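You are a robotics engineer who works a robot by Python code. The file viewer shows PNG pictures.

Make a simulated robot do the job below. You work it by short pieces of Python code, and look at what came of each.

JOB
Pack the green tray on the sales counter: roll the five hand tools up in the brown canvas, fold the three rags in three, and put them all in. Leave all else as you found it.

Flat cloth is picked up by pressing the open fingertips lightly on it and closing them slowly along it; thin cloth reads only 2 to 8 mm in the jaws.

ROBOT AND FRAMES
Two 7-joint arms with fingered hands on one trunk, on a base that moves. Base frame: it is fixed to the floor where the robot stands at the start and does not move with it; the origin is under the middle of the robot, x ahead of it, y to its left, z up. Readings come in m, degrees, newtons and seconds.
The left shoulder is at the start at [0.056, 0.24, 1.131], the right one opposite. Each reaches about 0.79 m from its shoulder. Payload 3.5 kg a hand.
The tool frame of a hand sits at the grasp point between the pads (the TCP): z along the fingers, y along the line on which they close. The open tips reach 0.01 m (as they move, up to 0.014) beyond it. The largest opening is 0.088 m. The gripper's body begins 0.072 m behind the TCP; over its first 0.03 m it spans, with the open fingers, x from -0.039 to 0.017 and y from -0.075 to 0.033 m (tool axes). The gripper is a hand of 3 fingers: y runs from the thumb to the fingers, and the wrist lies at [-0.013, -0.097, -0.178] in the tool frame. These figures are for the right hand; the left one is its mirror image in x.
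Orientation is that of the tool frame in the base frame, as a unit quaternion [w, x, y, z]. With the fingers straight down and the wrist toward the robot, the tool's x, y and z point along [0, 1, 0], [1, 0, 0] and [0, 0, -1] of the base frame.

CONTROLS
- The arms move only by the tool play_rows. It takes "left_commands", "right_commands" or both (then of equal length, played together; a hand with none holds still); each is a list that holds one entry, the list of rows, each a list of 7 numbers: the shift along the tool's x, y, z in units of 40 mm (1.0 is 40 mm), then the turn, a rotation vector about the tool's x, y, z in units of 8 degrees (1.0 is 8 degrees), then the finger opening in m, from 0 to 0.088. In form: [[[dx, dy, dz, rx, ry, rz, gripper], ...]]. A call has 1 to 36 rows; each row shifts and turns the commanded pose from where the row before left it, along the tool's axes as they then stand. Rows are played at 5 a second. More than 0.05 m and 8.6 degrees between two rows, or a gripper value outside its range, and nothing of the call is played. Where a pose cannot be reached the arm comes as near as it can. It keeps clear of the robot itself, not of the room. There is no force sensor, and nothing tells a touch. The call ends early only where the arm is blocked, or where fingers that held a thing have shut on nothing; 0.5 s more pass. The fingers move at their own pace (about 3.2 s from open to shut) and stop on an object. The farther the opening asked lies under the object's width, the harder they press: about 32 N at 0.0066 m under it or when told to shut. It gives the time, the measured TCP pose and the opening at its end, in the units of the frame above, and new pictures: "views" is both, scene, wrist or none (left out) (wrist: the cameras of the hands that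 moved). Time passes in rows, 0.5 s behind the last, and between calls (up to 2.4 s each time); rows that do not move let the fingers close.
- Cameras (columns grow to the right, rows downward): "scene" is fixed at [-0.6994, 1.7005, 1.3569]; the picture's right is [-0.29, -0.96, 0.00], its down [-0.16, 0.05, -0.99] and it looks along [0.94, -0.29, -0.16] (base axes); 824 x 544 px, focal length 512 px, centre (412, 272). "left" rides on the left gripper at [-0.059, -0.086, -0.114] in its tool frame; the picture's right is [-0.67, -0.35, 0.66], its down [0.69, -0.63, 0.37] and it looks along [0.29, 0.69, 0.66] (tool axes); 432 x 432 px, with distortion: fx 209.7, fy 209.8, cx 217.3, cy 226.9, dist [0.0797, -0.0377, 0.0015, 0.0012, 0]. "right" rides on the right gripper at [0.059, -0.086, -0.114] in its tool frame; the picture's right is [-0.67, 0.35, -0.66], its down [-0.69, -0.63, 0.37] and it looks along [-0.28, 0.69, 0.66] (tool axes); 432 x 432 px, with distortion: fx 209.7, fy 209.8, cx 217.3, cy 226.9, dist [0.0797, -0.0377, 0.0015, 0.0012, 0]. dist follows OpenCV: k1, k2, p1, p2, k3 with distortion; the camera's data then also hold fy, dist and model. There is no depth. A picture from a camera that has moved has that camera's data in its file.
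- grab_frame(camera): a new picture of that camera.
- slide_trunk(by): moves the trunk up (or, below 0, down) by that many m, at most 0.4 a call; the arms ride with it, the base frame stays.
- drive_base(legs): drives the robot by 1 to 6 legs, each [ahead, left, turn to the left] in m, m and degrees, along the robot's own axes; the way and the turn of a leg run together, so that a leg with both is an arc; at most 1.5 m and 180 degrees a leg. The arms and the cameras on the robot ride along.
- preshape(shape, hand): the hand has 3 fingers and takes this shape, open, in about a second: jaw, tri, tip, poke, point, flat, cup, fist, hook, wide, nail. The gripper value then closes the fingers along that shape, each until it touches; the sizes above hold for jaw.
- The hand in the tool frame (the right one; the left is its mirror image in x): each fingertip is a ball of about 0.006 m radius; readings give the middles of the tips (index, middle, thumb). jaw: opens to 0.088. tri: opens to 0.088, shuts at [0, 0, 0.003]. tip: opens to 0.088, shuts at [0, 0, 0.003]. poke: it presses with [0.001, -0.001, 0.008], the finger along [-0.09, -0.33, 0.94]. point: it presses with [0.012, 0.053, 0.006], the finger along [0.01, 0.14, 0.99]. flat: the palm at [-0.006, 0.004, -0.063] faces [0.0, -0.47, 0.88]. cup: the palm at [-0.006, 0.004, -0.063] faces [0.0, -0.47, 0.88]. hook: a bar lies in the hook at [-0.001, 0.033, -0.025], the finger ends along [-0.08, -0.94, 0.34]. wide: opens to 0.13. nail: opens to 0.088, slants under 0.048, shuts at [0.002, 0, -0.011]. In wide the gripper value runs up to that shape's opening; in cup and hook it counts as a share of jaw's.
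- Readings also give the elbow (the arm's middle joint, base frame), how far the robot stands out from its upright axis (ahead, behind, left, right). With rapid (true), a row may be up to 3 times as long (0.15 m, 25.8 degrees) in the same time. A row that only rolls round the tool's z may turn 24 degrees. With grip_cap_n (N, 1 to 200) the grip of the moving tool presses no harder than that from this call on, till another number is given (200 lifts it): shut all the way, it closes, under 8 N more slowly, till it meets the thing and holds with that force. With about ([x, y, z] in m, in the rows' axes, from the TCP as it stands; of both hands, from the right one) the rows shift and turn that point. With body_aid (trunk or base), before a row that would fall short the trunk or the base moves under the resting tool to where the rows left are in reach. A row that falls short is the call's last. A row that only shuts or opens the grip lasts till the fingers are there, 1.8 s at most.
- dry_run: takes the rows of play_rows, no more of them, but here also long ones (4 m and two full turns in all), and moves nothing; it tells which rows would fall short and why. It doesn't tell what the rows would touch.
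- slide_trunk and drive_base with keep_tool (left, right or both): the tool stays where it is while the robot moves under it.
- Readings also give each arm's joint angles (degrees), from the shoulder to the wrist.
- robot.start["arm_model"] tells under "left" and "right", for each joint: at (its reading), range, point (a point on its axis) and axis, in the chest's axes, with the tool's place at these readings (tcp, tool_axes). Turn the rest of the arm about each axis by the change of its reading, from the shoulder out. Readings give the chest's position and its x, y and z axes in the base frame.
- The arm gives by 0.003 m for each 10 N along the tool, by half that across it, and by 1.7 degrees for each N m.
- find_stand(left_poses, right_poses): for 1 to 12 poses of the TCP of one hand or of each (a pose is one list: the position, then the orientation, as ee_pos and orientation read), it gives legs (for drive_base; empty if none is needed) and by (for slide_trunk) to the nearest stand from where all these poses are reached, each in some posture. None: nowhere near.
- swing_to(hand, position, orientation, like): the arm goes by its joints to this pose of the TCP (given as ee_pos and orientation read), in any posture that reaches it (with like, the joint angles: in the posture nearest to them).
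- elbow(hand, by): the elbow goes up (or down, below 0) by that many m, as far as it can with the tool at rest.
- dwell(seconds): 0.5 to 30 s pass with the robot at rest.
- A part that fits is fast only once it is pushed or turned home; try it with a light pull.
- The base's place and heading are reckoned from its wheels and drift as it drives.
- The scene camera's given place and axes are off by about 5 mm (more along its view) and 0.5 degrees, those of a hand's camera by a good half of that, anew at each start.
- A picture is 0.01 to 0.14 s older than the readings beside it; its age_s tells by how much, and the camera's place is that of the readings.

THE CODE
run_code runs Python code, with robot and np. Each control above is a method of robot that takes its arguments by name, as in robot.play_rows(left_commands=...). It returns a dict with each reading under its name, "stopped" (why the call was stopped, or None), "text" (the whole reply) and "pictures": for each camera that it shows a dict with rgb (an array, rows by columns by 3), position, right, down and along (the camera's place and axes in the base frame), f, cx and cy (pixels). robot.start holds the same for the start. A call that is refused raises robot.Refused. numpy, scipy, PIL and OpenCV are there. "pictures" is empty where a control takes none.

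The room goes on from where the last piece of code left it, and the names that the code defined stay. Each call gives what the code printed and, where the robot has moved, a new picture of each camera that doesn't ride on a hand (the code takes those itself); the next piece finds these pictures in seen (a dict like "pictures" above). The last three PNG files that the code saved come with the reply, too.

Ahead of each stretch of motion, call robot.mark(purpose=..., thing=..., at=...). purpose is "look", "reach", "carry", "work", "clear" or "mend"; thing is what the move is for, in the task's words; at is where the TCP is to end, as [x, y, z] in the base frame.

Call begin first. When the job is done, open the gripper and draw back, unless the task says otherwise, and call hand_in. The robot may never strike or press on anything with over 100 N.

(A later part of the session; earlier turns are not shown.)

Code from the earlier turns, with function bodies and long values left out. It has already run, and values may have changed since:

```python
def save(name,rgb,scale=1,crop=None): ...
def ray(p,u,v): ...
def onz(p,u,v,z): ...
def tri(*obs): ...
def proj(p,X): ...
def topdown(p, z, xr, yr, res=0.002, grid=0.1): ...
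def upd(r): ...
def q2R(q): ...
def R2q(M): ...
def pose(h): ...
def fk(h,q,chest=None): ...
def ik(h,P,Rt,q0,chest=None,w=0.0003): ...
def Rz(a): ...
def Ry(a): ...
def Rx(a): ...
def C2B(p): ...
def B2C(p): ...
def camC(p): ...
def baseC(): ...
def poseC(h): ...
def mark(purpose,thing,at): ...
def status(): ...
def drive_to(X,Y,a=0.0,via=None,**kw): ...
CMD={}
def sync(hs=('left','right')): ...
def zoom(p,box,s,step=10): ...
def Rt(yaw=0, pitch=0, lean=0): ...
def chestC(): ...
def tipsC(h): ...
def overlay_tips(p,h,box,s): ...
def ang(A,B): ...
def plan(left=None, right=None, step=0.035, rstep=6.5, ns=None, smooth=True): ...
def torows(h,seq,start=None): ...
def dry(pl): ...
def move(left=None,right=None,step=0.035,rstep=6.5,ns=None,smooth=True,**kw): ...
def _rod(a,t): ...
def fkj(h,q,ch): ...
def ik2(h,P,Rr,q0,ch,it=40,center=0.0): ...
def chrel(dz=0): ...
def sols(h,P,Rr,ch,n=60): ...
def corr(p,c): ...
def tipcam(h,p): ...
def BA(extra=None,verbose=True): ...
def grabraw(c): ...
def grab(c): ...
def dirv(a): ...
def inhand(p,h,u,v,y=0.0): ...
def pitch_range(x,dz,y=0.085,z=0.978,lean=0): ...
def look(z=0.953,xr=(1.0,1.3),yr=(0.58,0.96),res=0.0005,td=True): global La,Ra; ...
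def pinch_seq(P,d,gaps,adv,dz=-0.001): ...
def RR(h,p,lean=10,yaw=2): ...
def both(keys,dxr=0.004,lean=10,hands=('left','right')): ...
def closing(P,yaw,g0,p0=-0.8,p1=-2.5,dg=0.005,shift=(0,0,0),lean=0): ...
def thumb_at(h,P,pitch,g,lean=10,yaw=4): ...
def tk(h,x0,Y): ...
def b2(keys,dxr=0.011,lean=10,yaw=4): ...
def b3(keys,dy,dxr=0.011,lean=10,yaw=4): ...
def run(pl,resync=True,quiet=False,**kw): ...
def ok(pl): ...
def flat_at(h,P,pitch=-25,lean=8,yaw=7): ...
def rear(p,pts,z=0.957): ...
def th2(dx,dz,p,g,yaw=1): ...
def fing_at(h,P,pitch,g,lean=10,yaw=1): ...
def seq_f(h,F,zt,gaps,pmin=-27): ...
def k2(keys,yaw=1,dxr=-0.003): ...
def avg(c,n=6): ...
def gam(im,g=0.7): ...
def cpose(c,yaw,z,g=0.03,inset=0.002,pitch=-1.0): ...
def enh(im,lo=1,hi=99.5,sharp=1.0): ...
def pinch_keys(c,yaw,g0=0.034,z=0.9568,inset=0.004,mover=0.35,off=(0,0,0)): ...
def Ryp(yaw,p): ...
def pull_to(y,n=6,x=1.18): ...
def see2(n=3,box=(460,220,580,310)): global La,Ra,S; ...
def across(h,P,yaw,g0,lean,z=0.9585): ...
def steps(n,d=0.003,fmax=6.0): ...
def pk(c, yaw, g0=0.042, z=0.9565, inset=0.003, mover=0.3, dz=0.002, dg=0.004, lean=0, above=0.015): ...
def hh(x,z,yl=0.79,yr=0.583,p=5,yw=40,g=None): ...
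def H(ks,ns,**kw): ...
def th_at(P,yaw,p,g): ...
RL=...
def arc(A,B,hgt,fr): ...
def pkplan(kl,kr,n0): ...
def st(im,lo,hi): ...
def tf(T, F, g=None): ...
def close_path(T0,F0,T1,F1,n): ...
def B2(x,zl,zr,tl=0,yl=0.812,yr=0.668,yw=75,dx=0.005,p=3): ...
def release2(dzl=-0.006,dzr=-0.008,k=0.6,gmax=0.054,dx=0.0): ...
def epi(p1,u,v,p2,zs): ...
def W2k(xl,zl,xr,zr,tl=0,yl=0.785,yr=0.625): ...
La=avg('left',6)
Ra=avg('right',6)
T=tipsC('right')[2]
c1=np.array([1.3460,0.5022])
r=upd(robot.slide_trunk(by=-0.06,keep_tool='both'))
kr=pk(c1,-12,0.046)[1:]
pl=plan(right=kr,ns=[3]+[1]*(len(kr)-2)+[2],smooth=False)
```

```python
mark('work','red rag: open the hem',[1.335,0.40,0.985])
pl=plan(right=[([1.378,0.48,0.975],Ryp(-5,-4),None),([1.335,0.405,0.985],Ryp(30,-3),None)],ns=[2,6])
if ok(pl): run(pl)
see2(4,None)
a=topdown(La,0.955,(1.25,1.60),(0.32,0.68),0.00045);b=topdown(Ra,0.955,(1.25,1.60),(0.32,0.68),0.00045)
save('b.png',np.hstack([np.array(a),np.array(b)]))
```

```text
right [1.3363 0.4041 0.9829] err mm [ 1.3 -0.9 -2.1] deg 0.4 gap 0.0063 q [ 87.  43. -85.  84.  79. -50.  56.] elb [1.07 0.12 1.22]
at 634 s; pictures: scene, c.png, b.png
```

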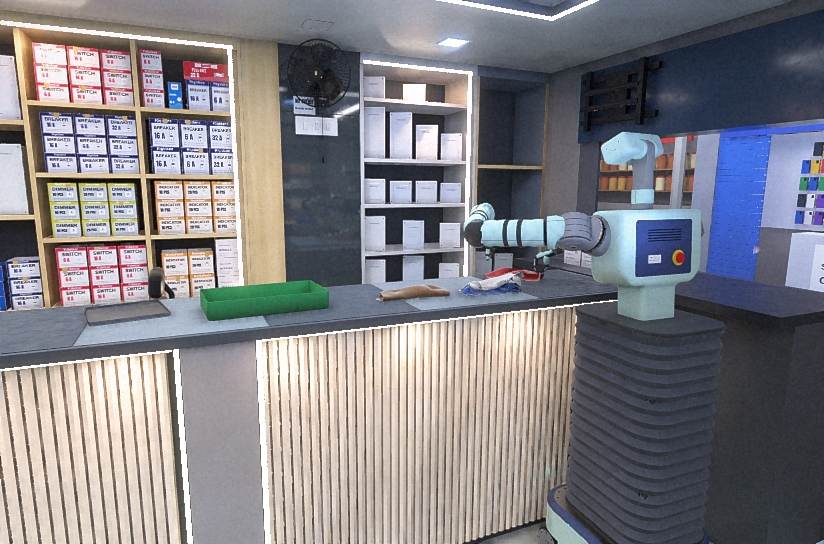

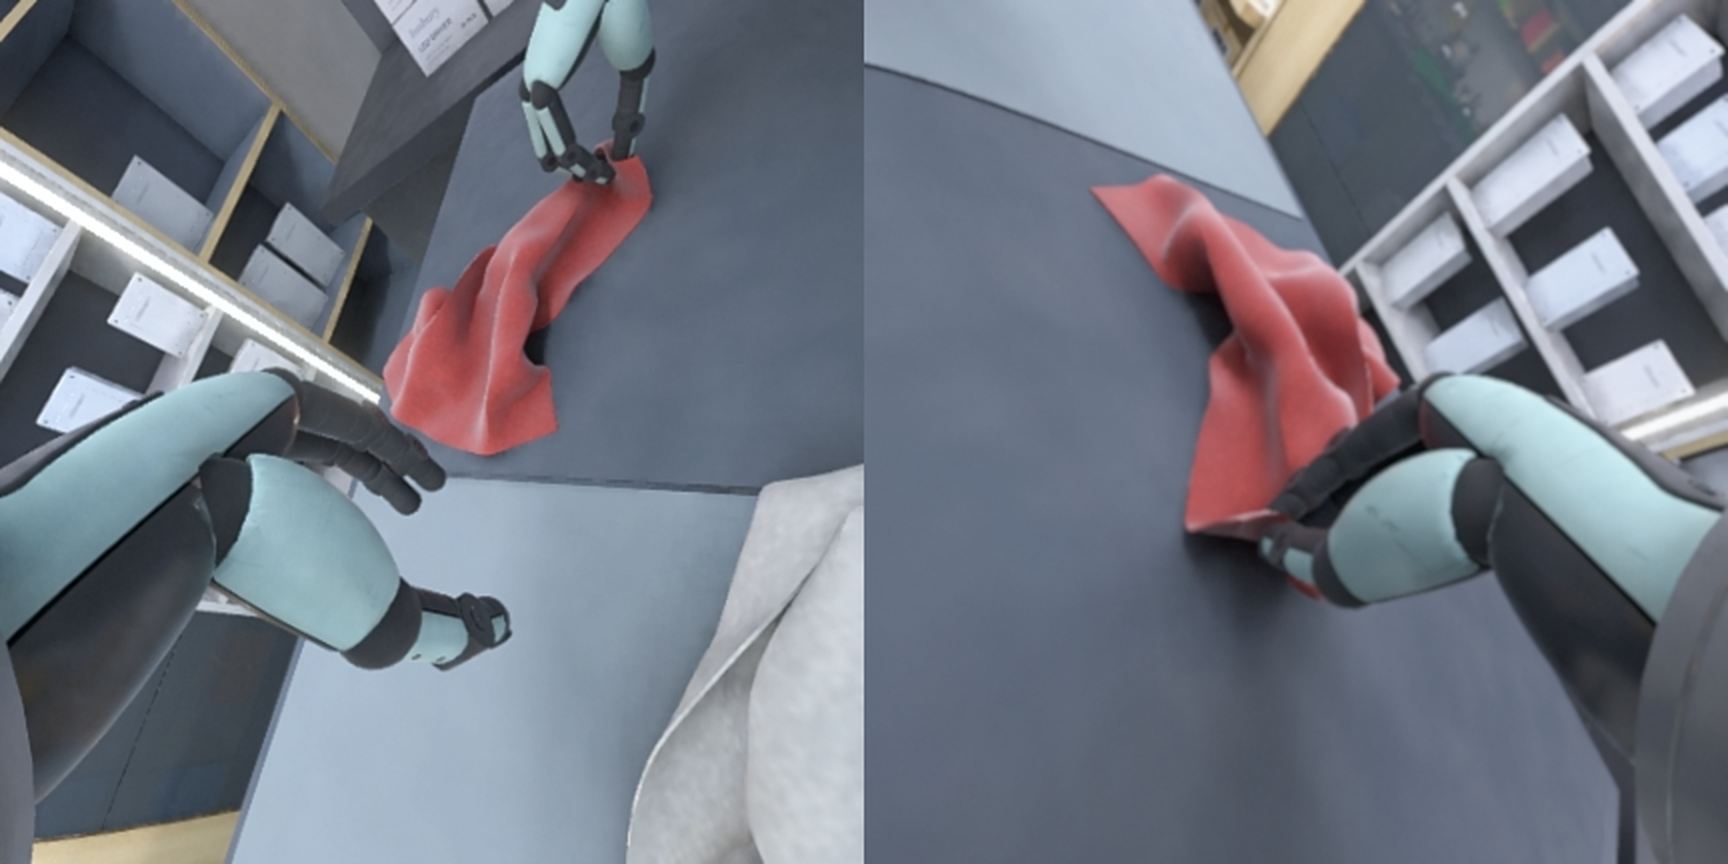

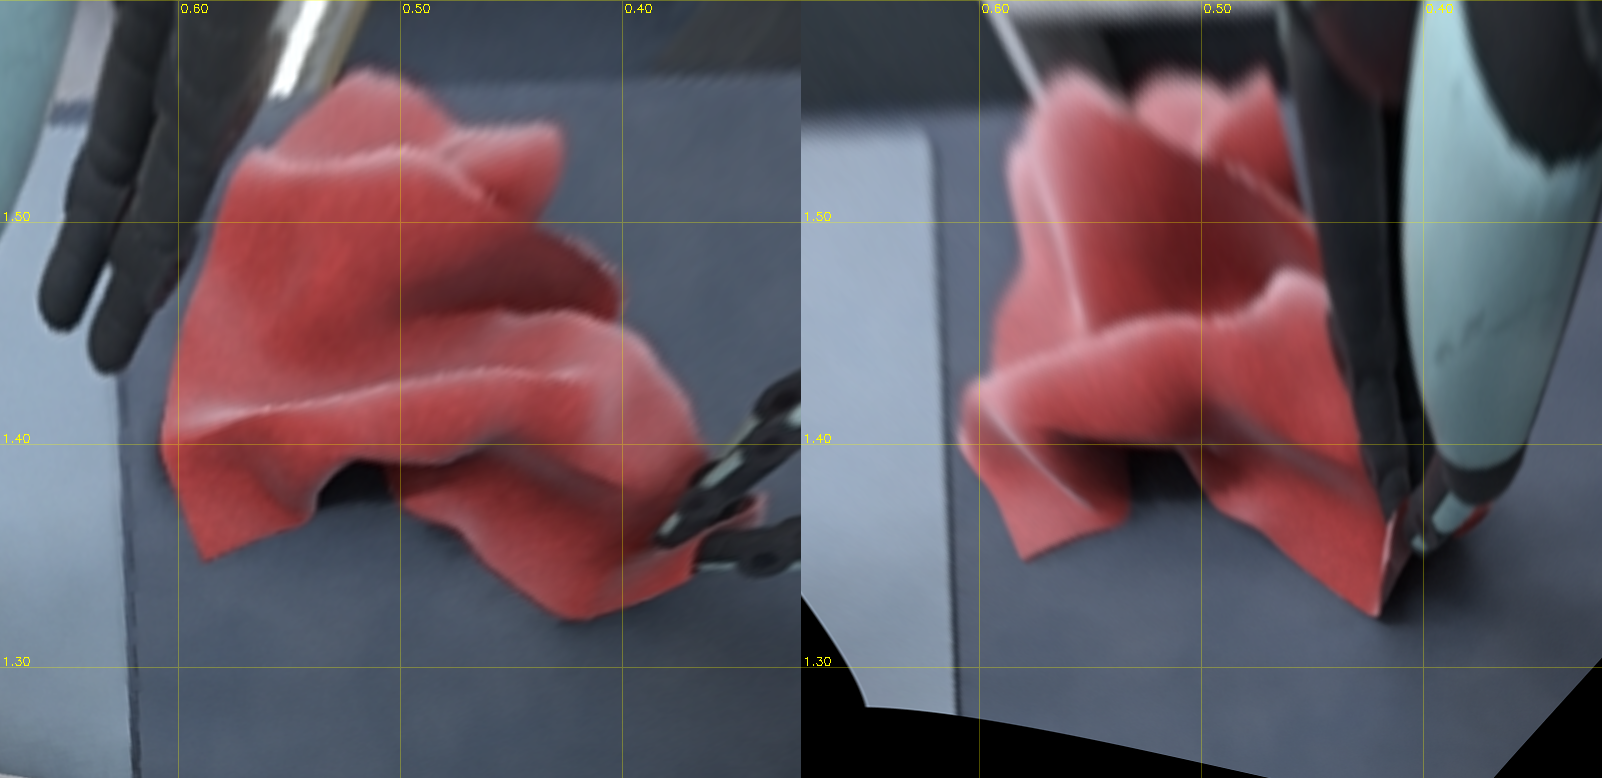

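```python
p,e=tri((La,556/2,431/2),(Ra,(1090-864)/2,188/2));print(p,e,onz(La,556/2,431/2,0.952),onz(Ra,(1090-864)/2,188/2,0.952))
c2=np.array([1.350,0.583])
kl=pk(c2,-28,0.046,above=0.025)
mark('reach','red rag: second corner',list(kl[1][0]))
pl=plan(left=[([1.35,0.61,1.03],RL(-32,0,-1),0.046),kl[0]],ns=[3,3])
if ok(pl): run(pl)
see2(5,None)
print(tipsC('left'))
save('a.png',np.hstack([zoom(La,(160,190,310,340),6),zoom(Ra,(70,40,220,190),6)]))
```

```text
[1.3519 0.5869 0.9494] [0.0007861052462457928, 0.0007861052462454498] [1.3494 0.5883 0.952 ] [1.3507 0.5842 0.952 ]
left [1.379  0.5671 0.9802] err mm [ 0.8 -0.9 -1.3] deg 0.4 gap 0.0447 q [ 72.  40. -58.  72.  80. -63.  36.] elb [1.06 0.8  1.15]
[[1.4023 0.5488 0.9787]
 [1.4086 0.5616 0.978 ]
 [1.353  0.5807 0.9756]]
at 636 s; pictures: scene, c.png, a.png
```

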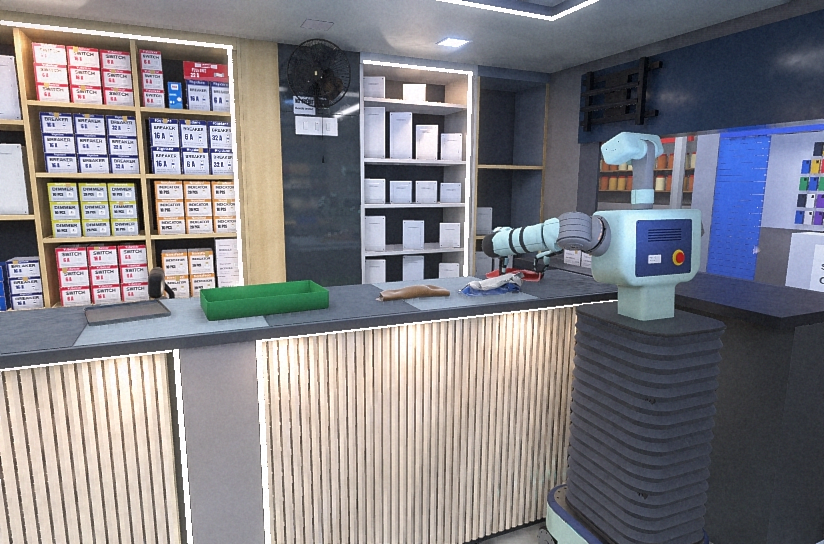

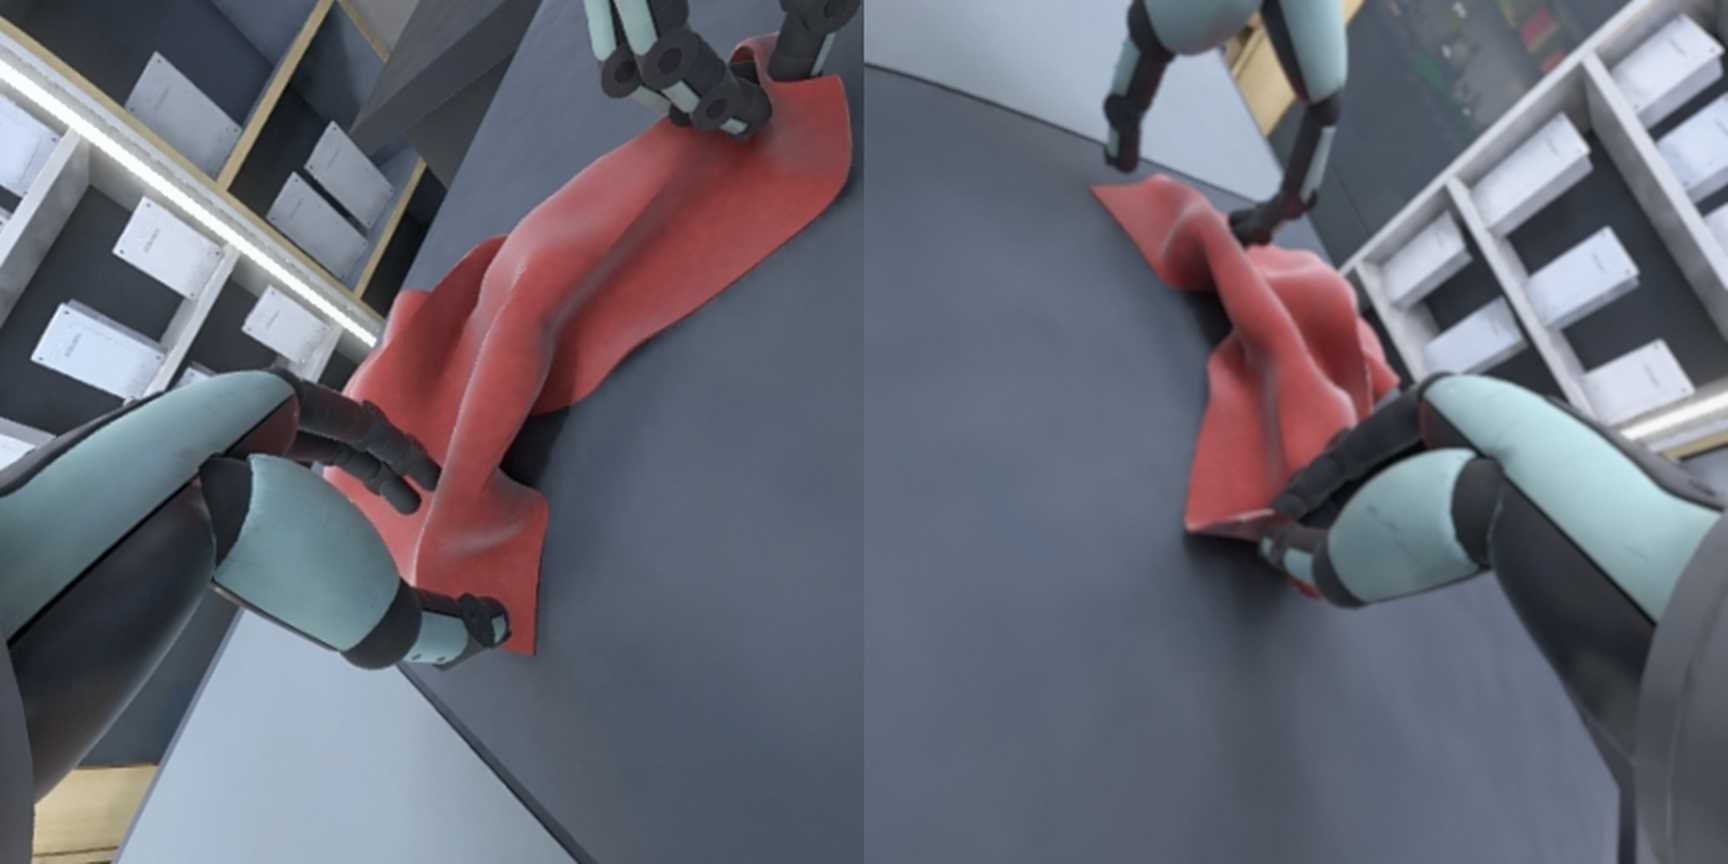

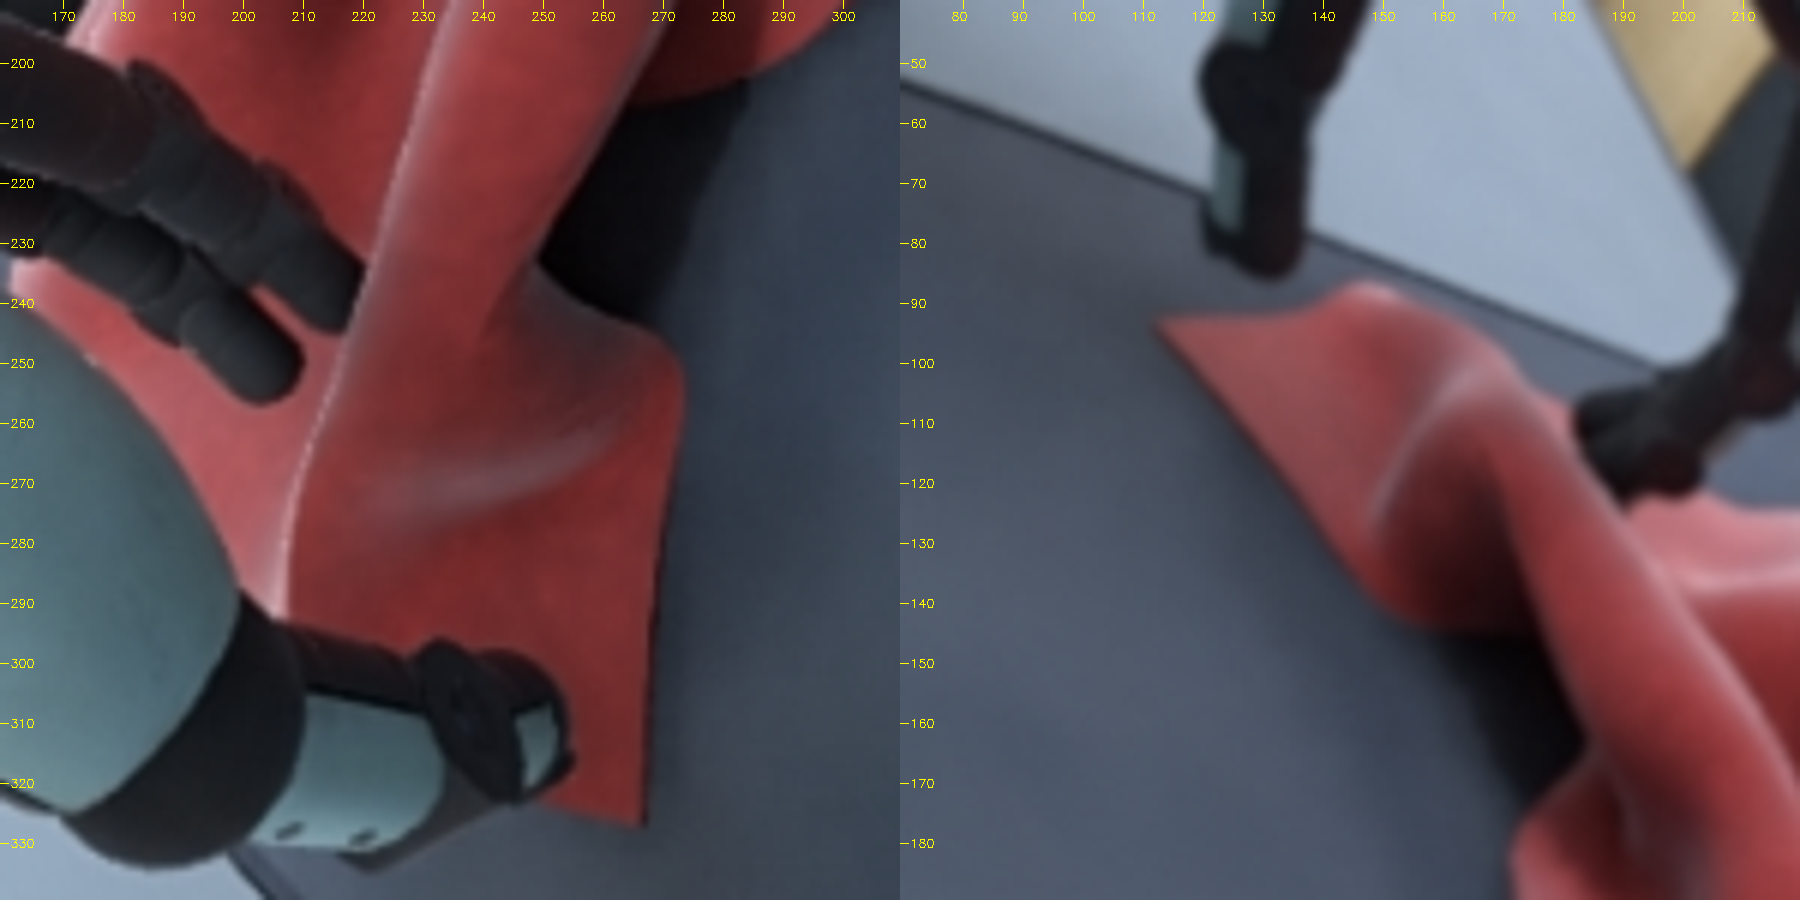

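```python
print(onz(La,266.5,327,0.952),tri((La,266.5,327),(Ra,112,93)))
c2=onz(La,266.5,327,0.952)[:2]+[0.0003,-0.0005]
kl=pk(c2,-28,0.042)[1:]
pl=plan(left=kl,ns=[3]+[1]*(len(kl)-2)+[3],smooth=False)
if ok(pl): run(pl,grip_cap_n=18)
see2(4,None)
print(tipsC('left'))
```

```text
[1.3469 0.5877 0.952 ] (array([1.3504, 0.588 , 0.9493]), [0.0018194742368439732, 0.001819474236843797])
left [1.3819 0.5677 0.9587] err mm [ 0.8 -1.5  2.2] deg 0.2 gap 0.0108 q [ 69.  39. -58.  72.  75. -58.  35.] elb [1.06 0.8  1.14]
[[1.3876 0.558  0.9571]
 [1.3954 0.5709 0.9577]
 [1.3788 0.5675 0.9584]]
at 639 s; pictures: scene, c.png
```

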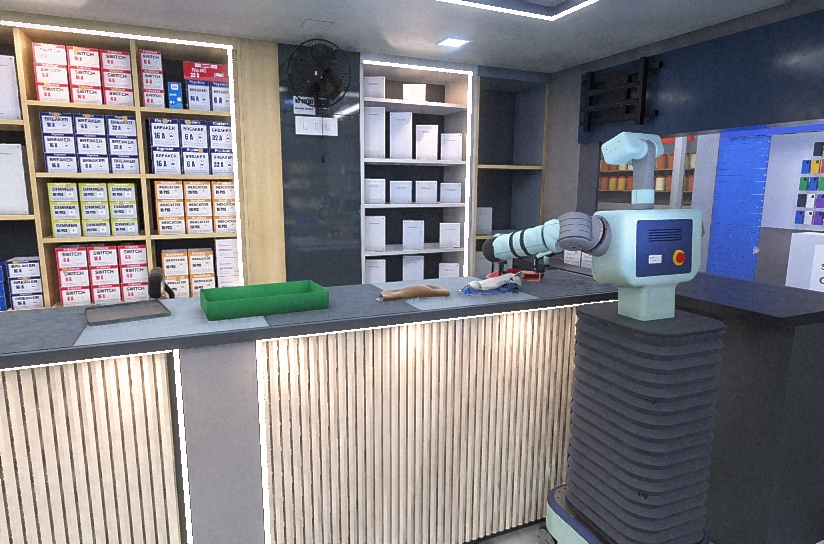

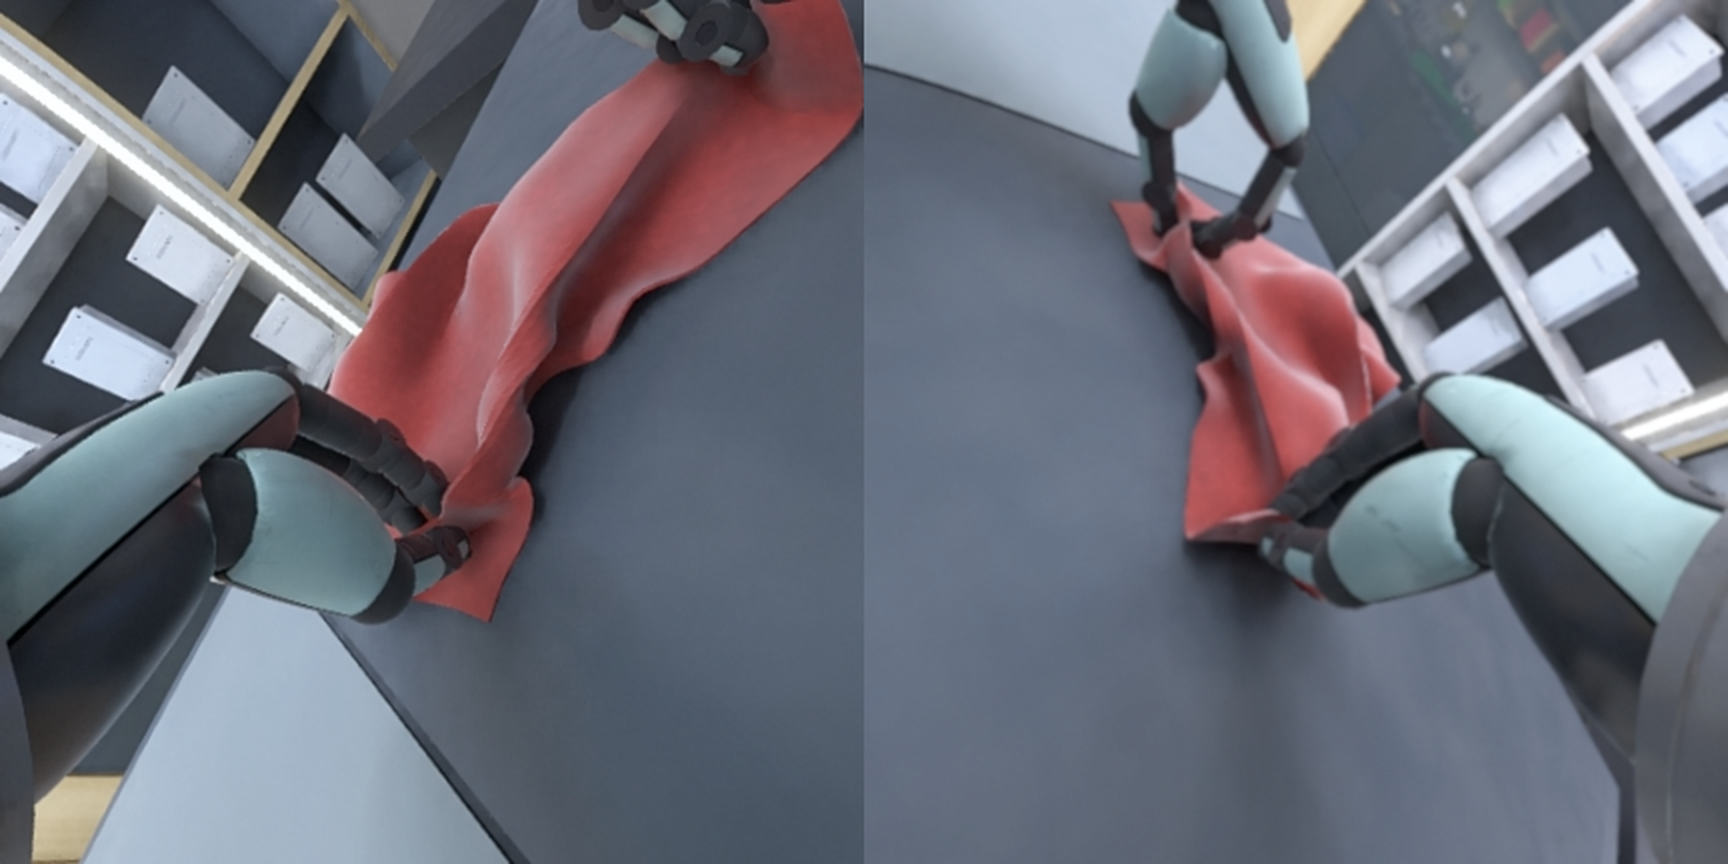

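```python
def R2(x,zl,zr=None,tl=0,yl=0.497,yr=0.327,yw=45,p=0,dx=0): return (([x,yl,zl],RL(-yw,tl,p),None),([x+dx,yr,zl if zr is None else zr],RL(yw,tl,p),None))
mark('work','red rag: lift by two corners',[1.30,0.497,1.20])
ks=[(([1.372,0.566,0.99],RL(-30,0,-4),None),([1.342,0.402,0.995],RL(32,0,-3),None)),R2(1.34,1.09,None,-3,0.548,0.38,38),R2(1.31,1.205,None,-6,0.505,0.336,45)]
pl=plan(left=[k[0] for k in ks],right=[k[1] for k in ks],ns=[3,5,6])
if ok(pl): run(pl)
see2(3,(480,200,620,320))
```

```text
left [1.311  0.503  1.2038] err mm [ 1.  -2.  -1.2] deg 0.4 gap 0.006 q [ 93.  45. -53.  83. 105. -86.  38.] elb [1.07 0.79 1.27]
right [1.31   0.3345 1.2029] err mm [-0.  -1.5 -2.1] deg 0.4 gap 0.0063 q [101.  61. -73.  88. 117. -68.  25.] elb [1.03 0.06 1.32]
at 644 s; pictures: scene, c.png, a.png
```

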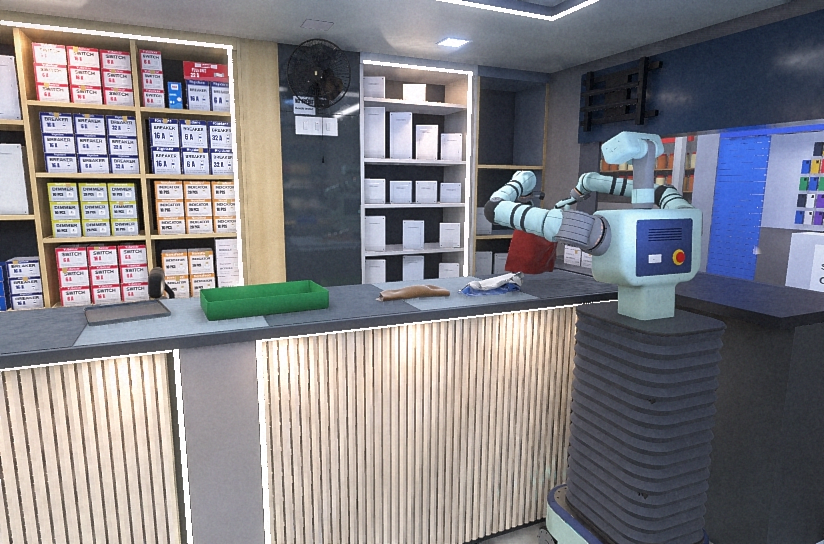

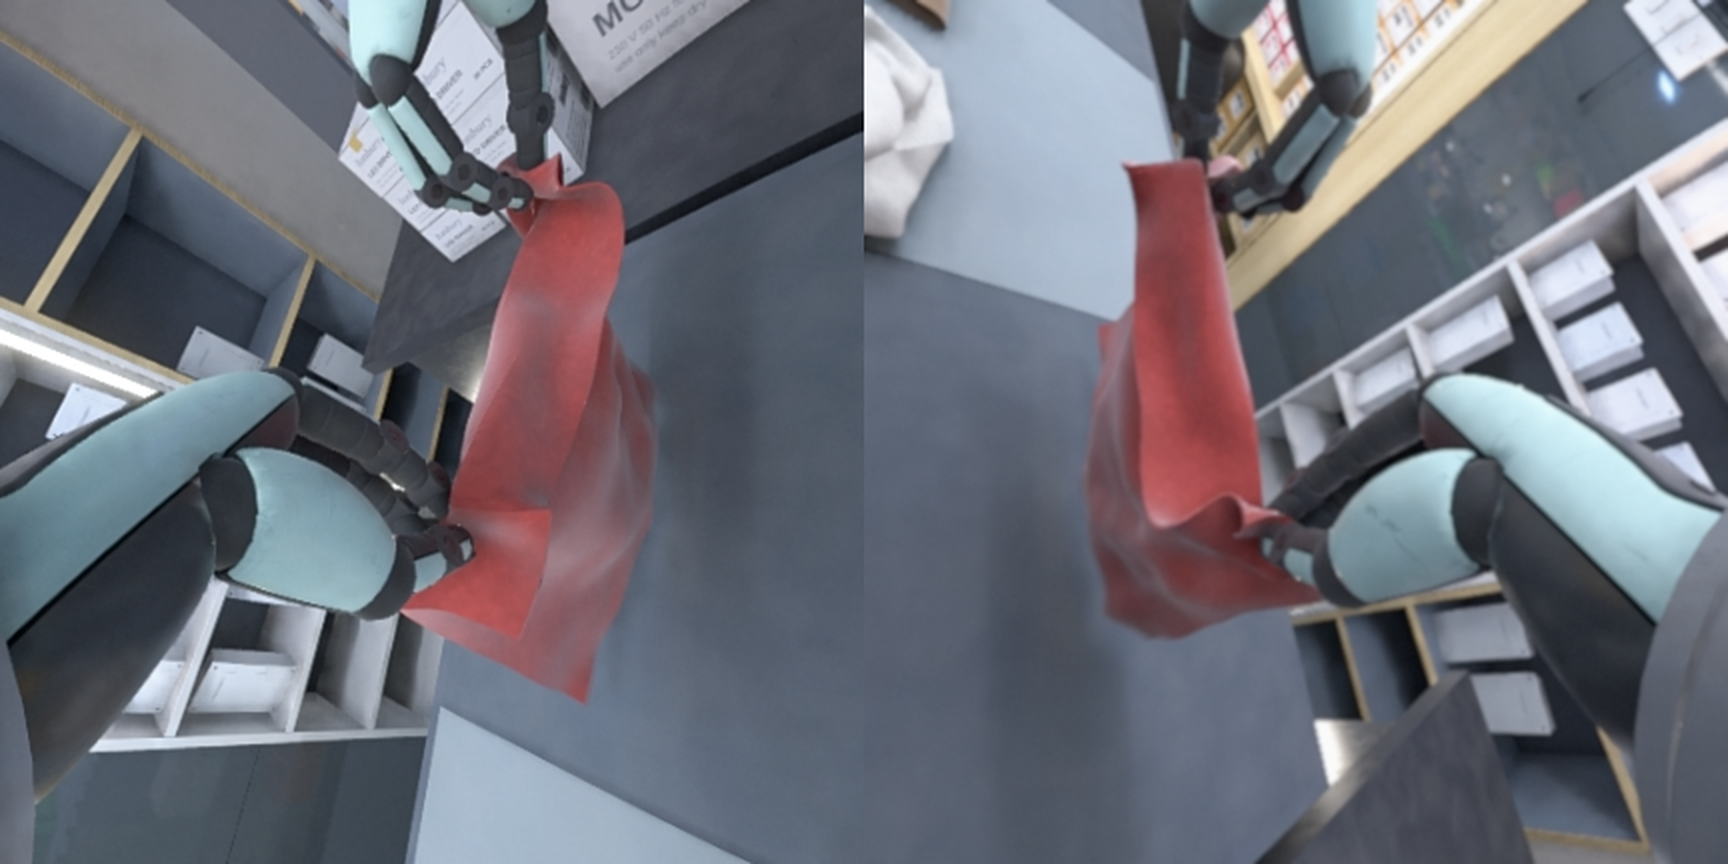

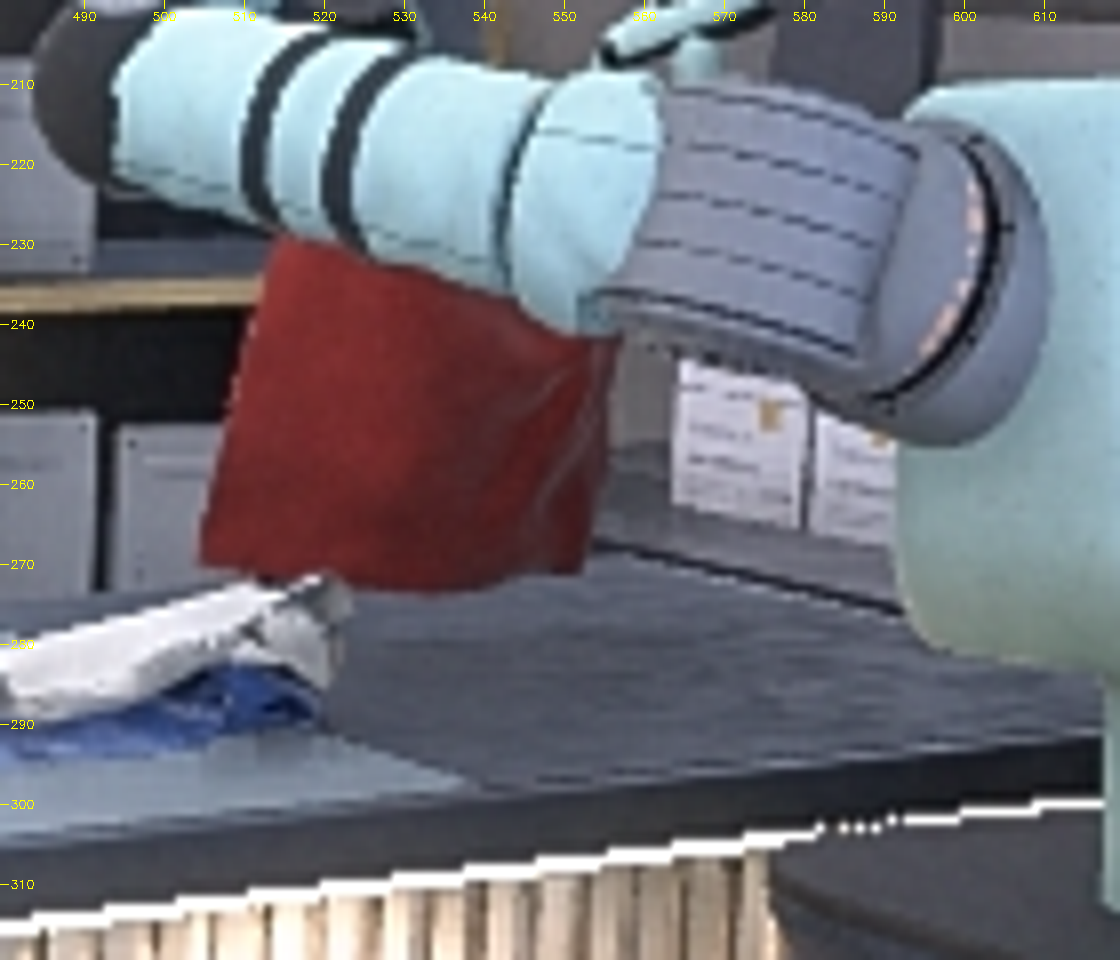

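```python
print('bl',tri((La,586/2,701/2),(Ra,(1101-864)/2,325/2)))
print('top l tip',onz(La,520/2,637/2,1.19),onz(La,549/2,511/2,1.19),tri((La,520/2,637/2),(Ra,(1124-864)/2,163/2)))
for z in (0.97,0.985,1.0):
    print(z,[np.round(onz(La,u/2,v/2,z),3)[:2] for u,v in[(586,701),(630,570),(656,450),(654,385),(632,365)]],[np.round(onz(Ra,(u-864)/2,v/2,z),3)[:2] for u,v in[(1101,325),(1087,470),(1106,615),(1165,637)]])
save('a.png',np.hstack([zoom(La,(200,60,350,360),3),zoom(Ra,(90,60,240,360),3)]))
```

```text
bl (array([1.365 , 0.5684, 1.0023]), [0.0005909729597750565, 0.0005909729597753401])
top l tip [1.2836 0.5283 1.19  ] [1.2797 0.4893 1.19  ] (array([1.2965, 0.5298, 1.1712]), [0.0008951866947119004, 0.000895186694711589])
0.97 [array([1.382, 0.574]), array([1.358, 0.475]), array([1.346, 0.377]), array([1.352, 0.316]), array([1.373, 0.291])] [array([1.383, 0.595]), array([1.357, 0.445]), array([1.361, 0.331]), array([1.407, 0.304])]
0.985 [array([1.374, 0.571]), array([1.35 , 0.477]), array([1.339, 0.384]), array([1.345, 0.325]), array([1.365, 0.301])] [array([1.375, 0.583]), array([1.349, 0.44 ]), array([1.354, 0.33 ]), array([1.398, 0.304])]
1.0 [array([1.366, 0.569]), array([1.343, 0.479]), array([1.332, 0.39 ]), array([1.338, 0.335]), array([1.357, 0.311])] [array([1.367, 0.571]), array([1.342, 0.434]), array([1.347, 0.329]), array([1.388, 0.305])]
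at 644 s; pictures: a.png
```

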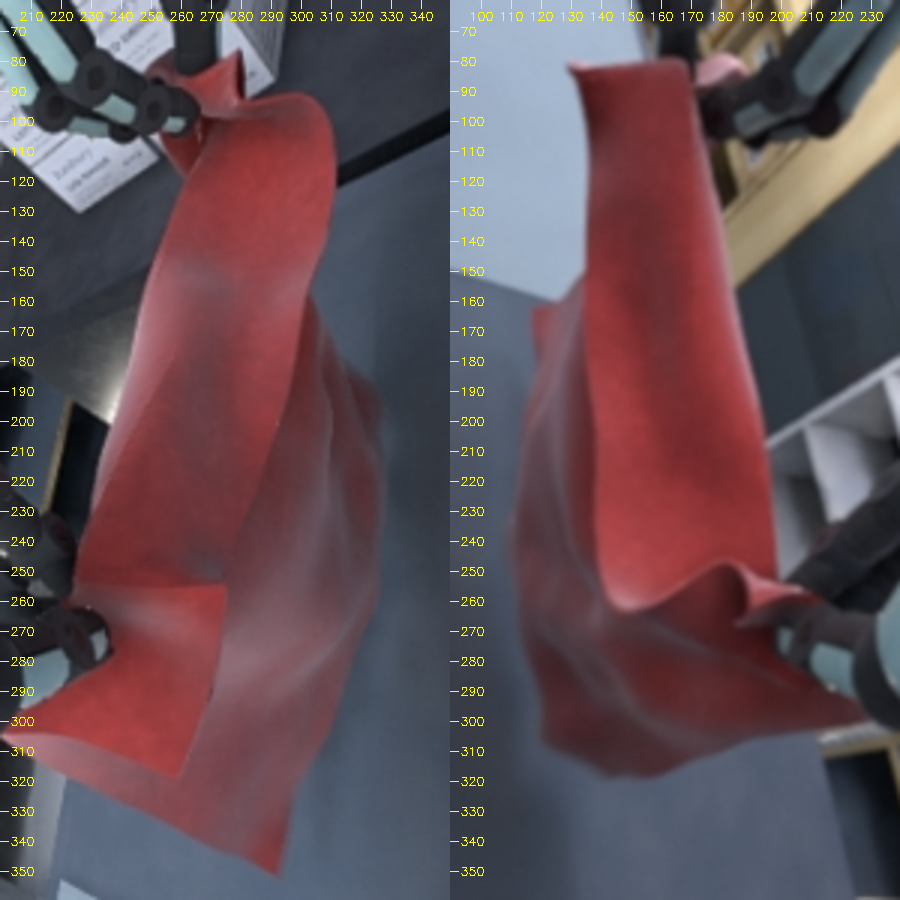

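```python
def R3(x,z,tl=0,dzr=0,dx=0): return R2(x,z,z+dzr,tl,0.495,0.326,45,0,dx)
mark('work','red rag: lay the first third',[1.175,0.495,1.055])
r=H([R3(1.268,1.165,-4),R3(1.215,1.105,-2),R3(1.172,1.056,0)],[3,4,4])
see2(3,(480,220,600,320))
a=topdown(La,0.955,(1.1,1.42),(0.24,0.64),0.0005);b=topdown(Ra,0.955,(1.1,1.42),(0.24,0.64),0.0005)
save('b.png',np.hstack([np.array(a),np.array(b)]))
```

```text
left [1.1726 0.4937 1.0541] err mm [ 0.6 -1.3 -1.9] deg 0.3 gap 0.006 q [ 77.  52. -61. 120.  88. -80.  64.] elb [1.05 0.85 1.2 ]
right [1.1721 0.326  1.0535] err mm [ 0.1 -0.  -2.5] deg 0.4 gap 0.0063 q [ 89.  74. -80. 126.  90. -55.  49.] elb [ 0.98 -0.01  1.28]
at 647 s; pictures: scene, c.png, a.png, b.png
```

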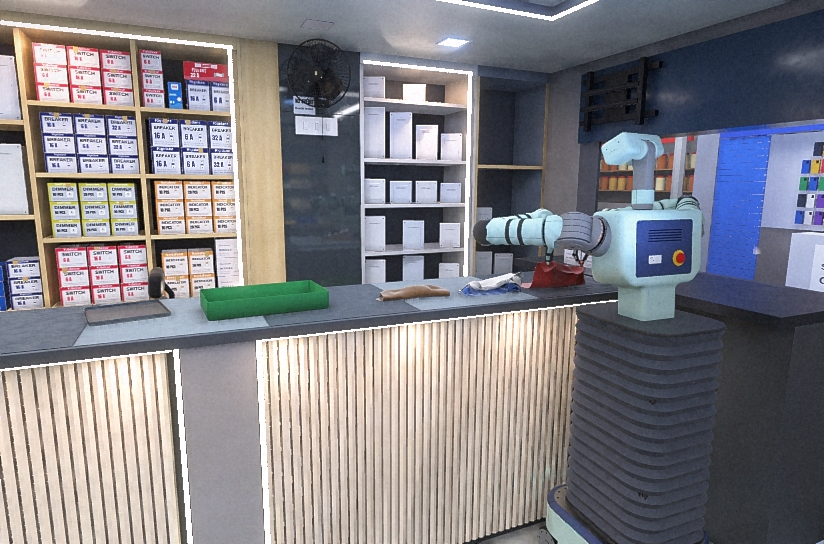

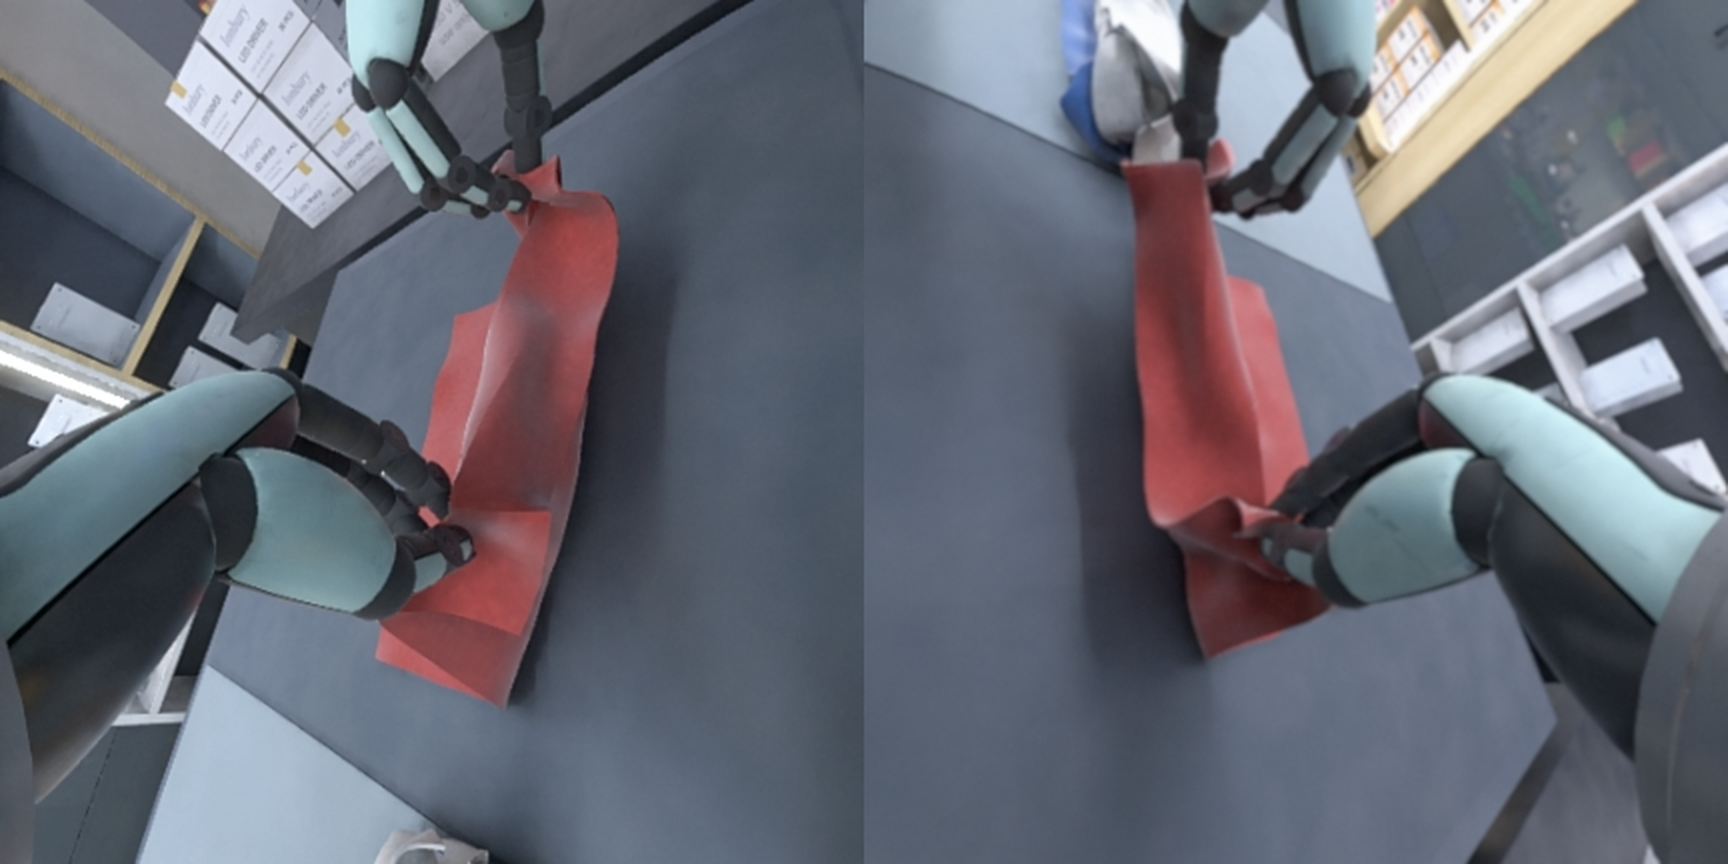

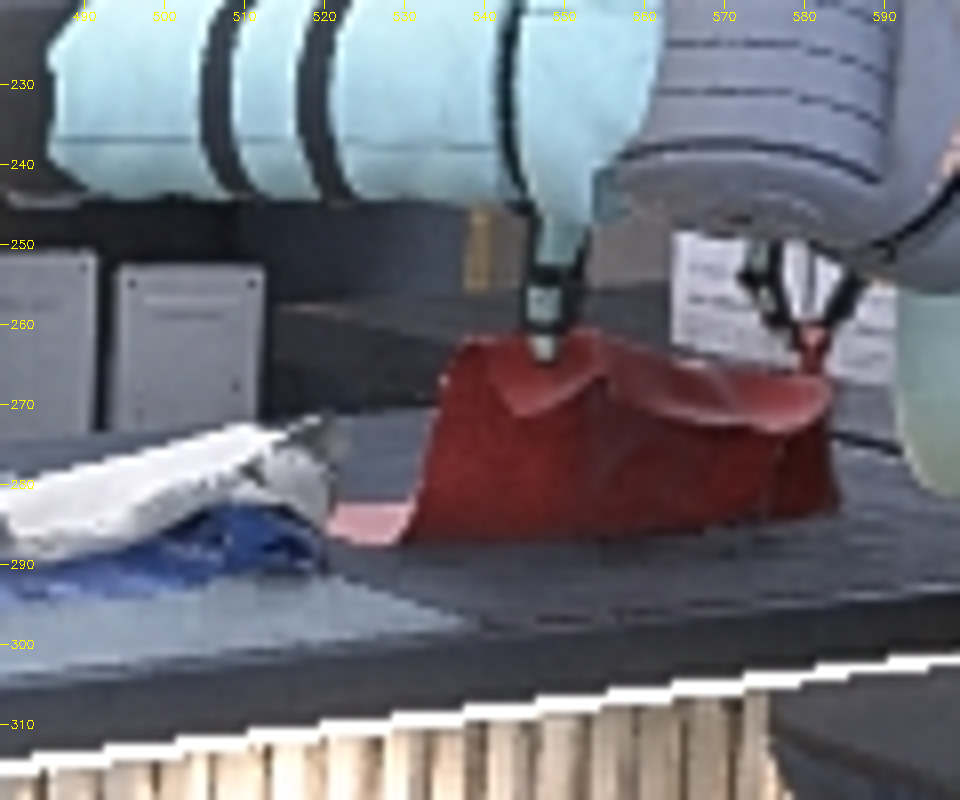

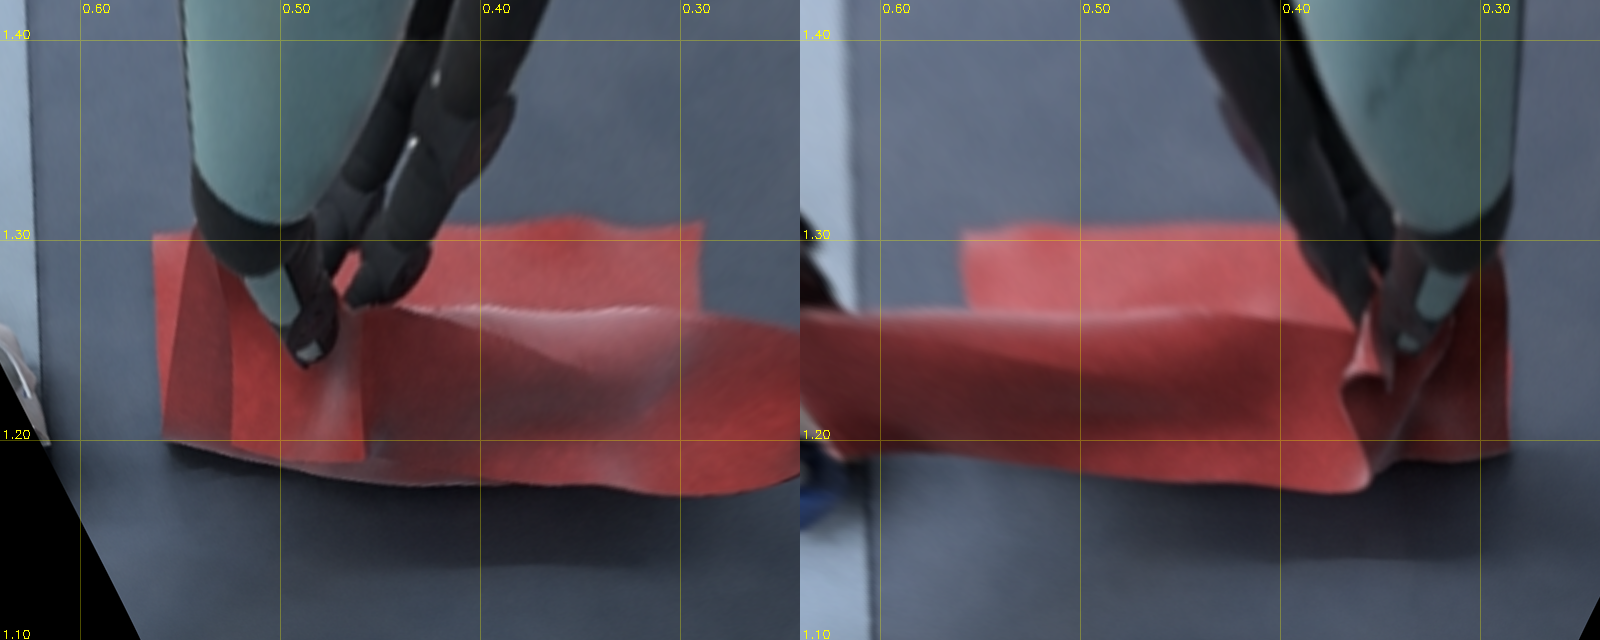

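```python
mark('work','red rag: lay the middle third',[1.28,0.495,1.045])
r=H([R3(1.215,1.068,-1),R3(1.255,1.062,-3),R3(1.282,1.046,-5)],[3,3,2])
see2(3,(480,220,600,320))
a=topdown(La,0.96,(1.1,1.42),(0.24,0.64),0.0005);b=topdown(Ra,0.96,(1.1,1.42),(0.24,0.64),0.0005)
save('b.png',np.hstack([np.array(a),np.array(b)]))
```

```text
left [1.2833 0.494  1.0439] err mm [ 1.3 -1.  -2.1] deg 0.4 gap 0.006 q [ 76.  44. -59.  97.  85. -72.  43.] elb [1.06 0.82 1.18]
right [1.2832 0.3251 1.0435] err mm [ 1.2 -0.9 -2.5] deg 0.2 gap 0.0063 q [ 86.  63. -79. 102.  94. -50.  30.] elb [1.02 0.03 1.25]
at 649 s; pictures: scene, c.png, a.png, b.png
```

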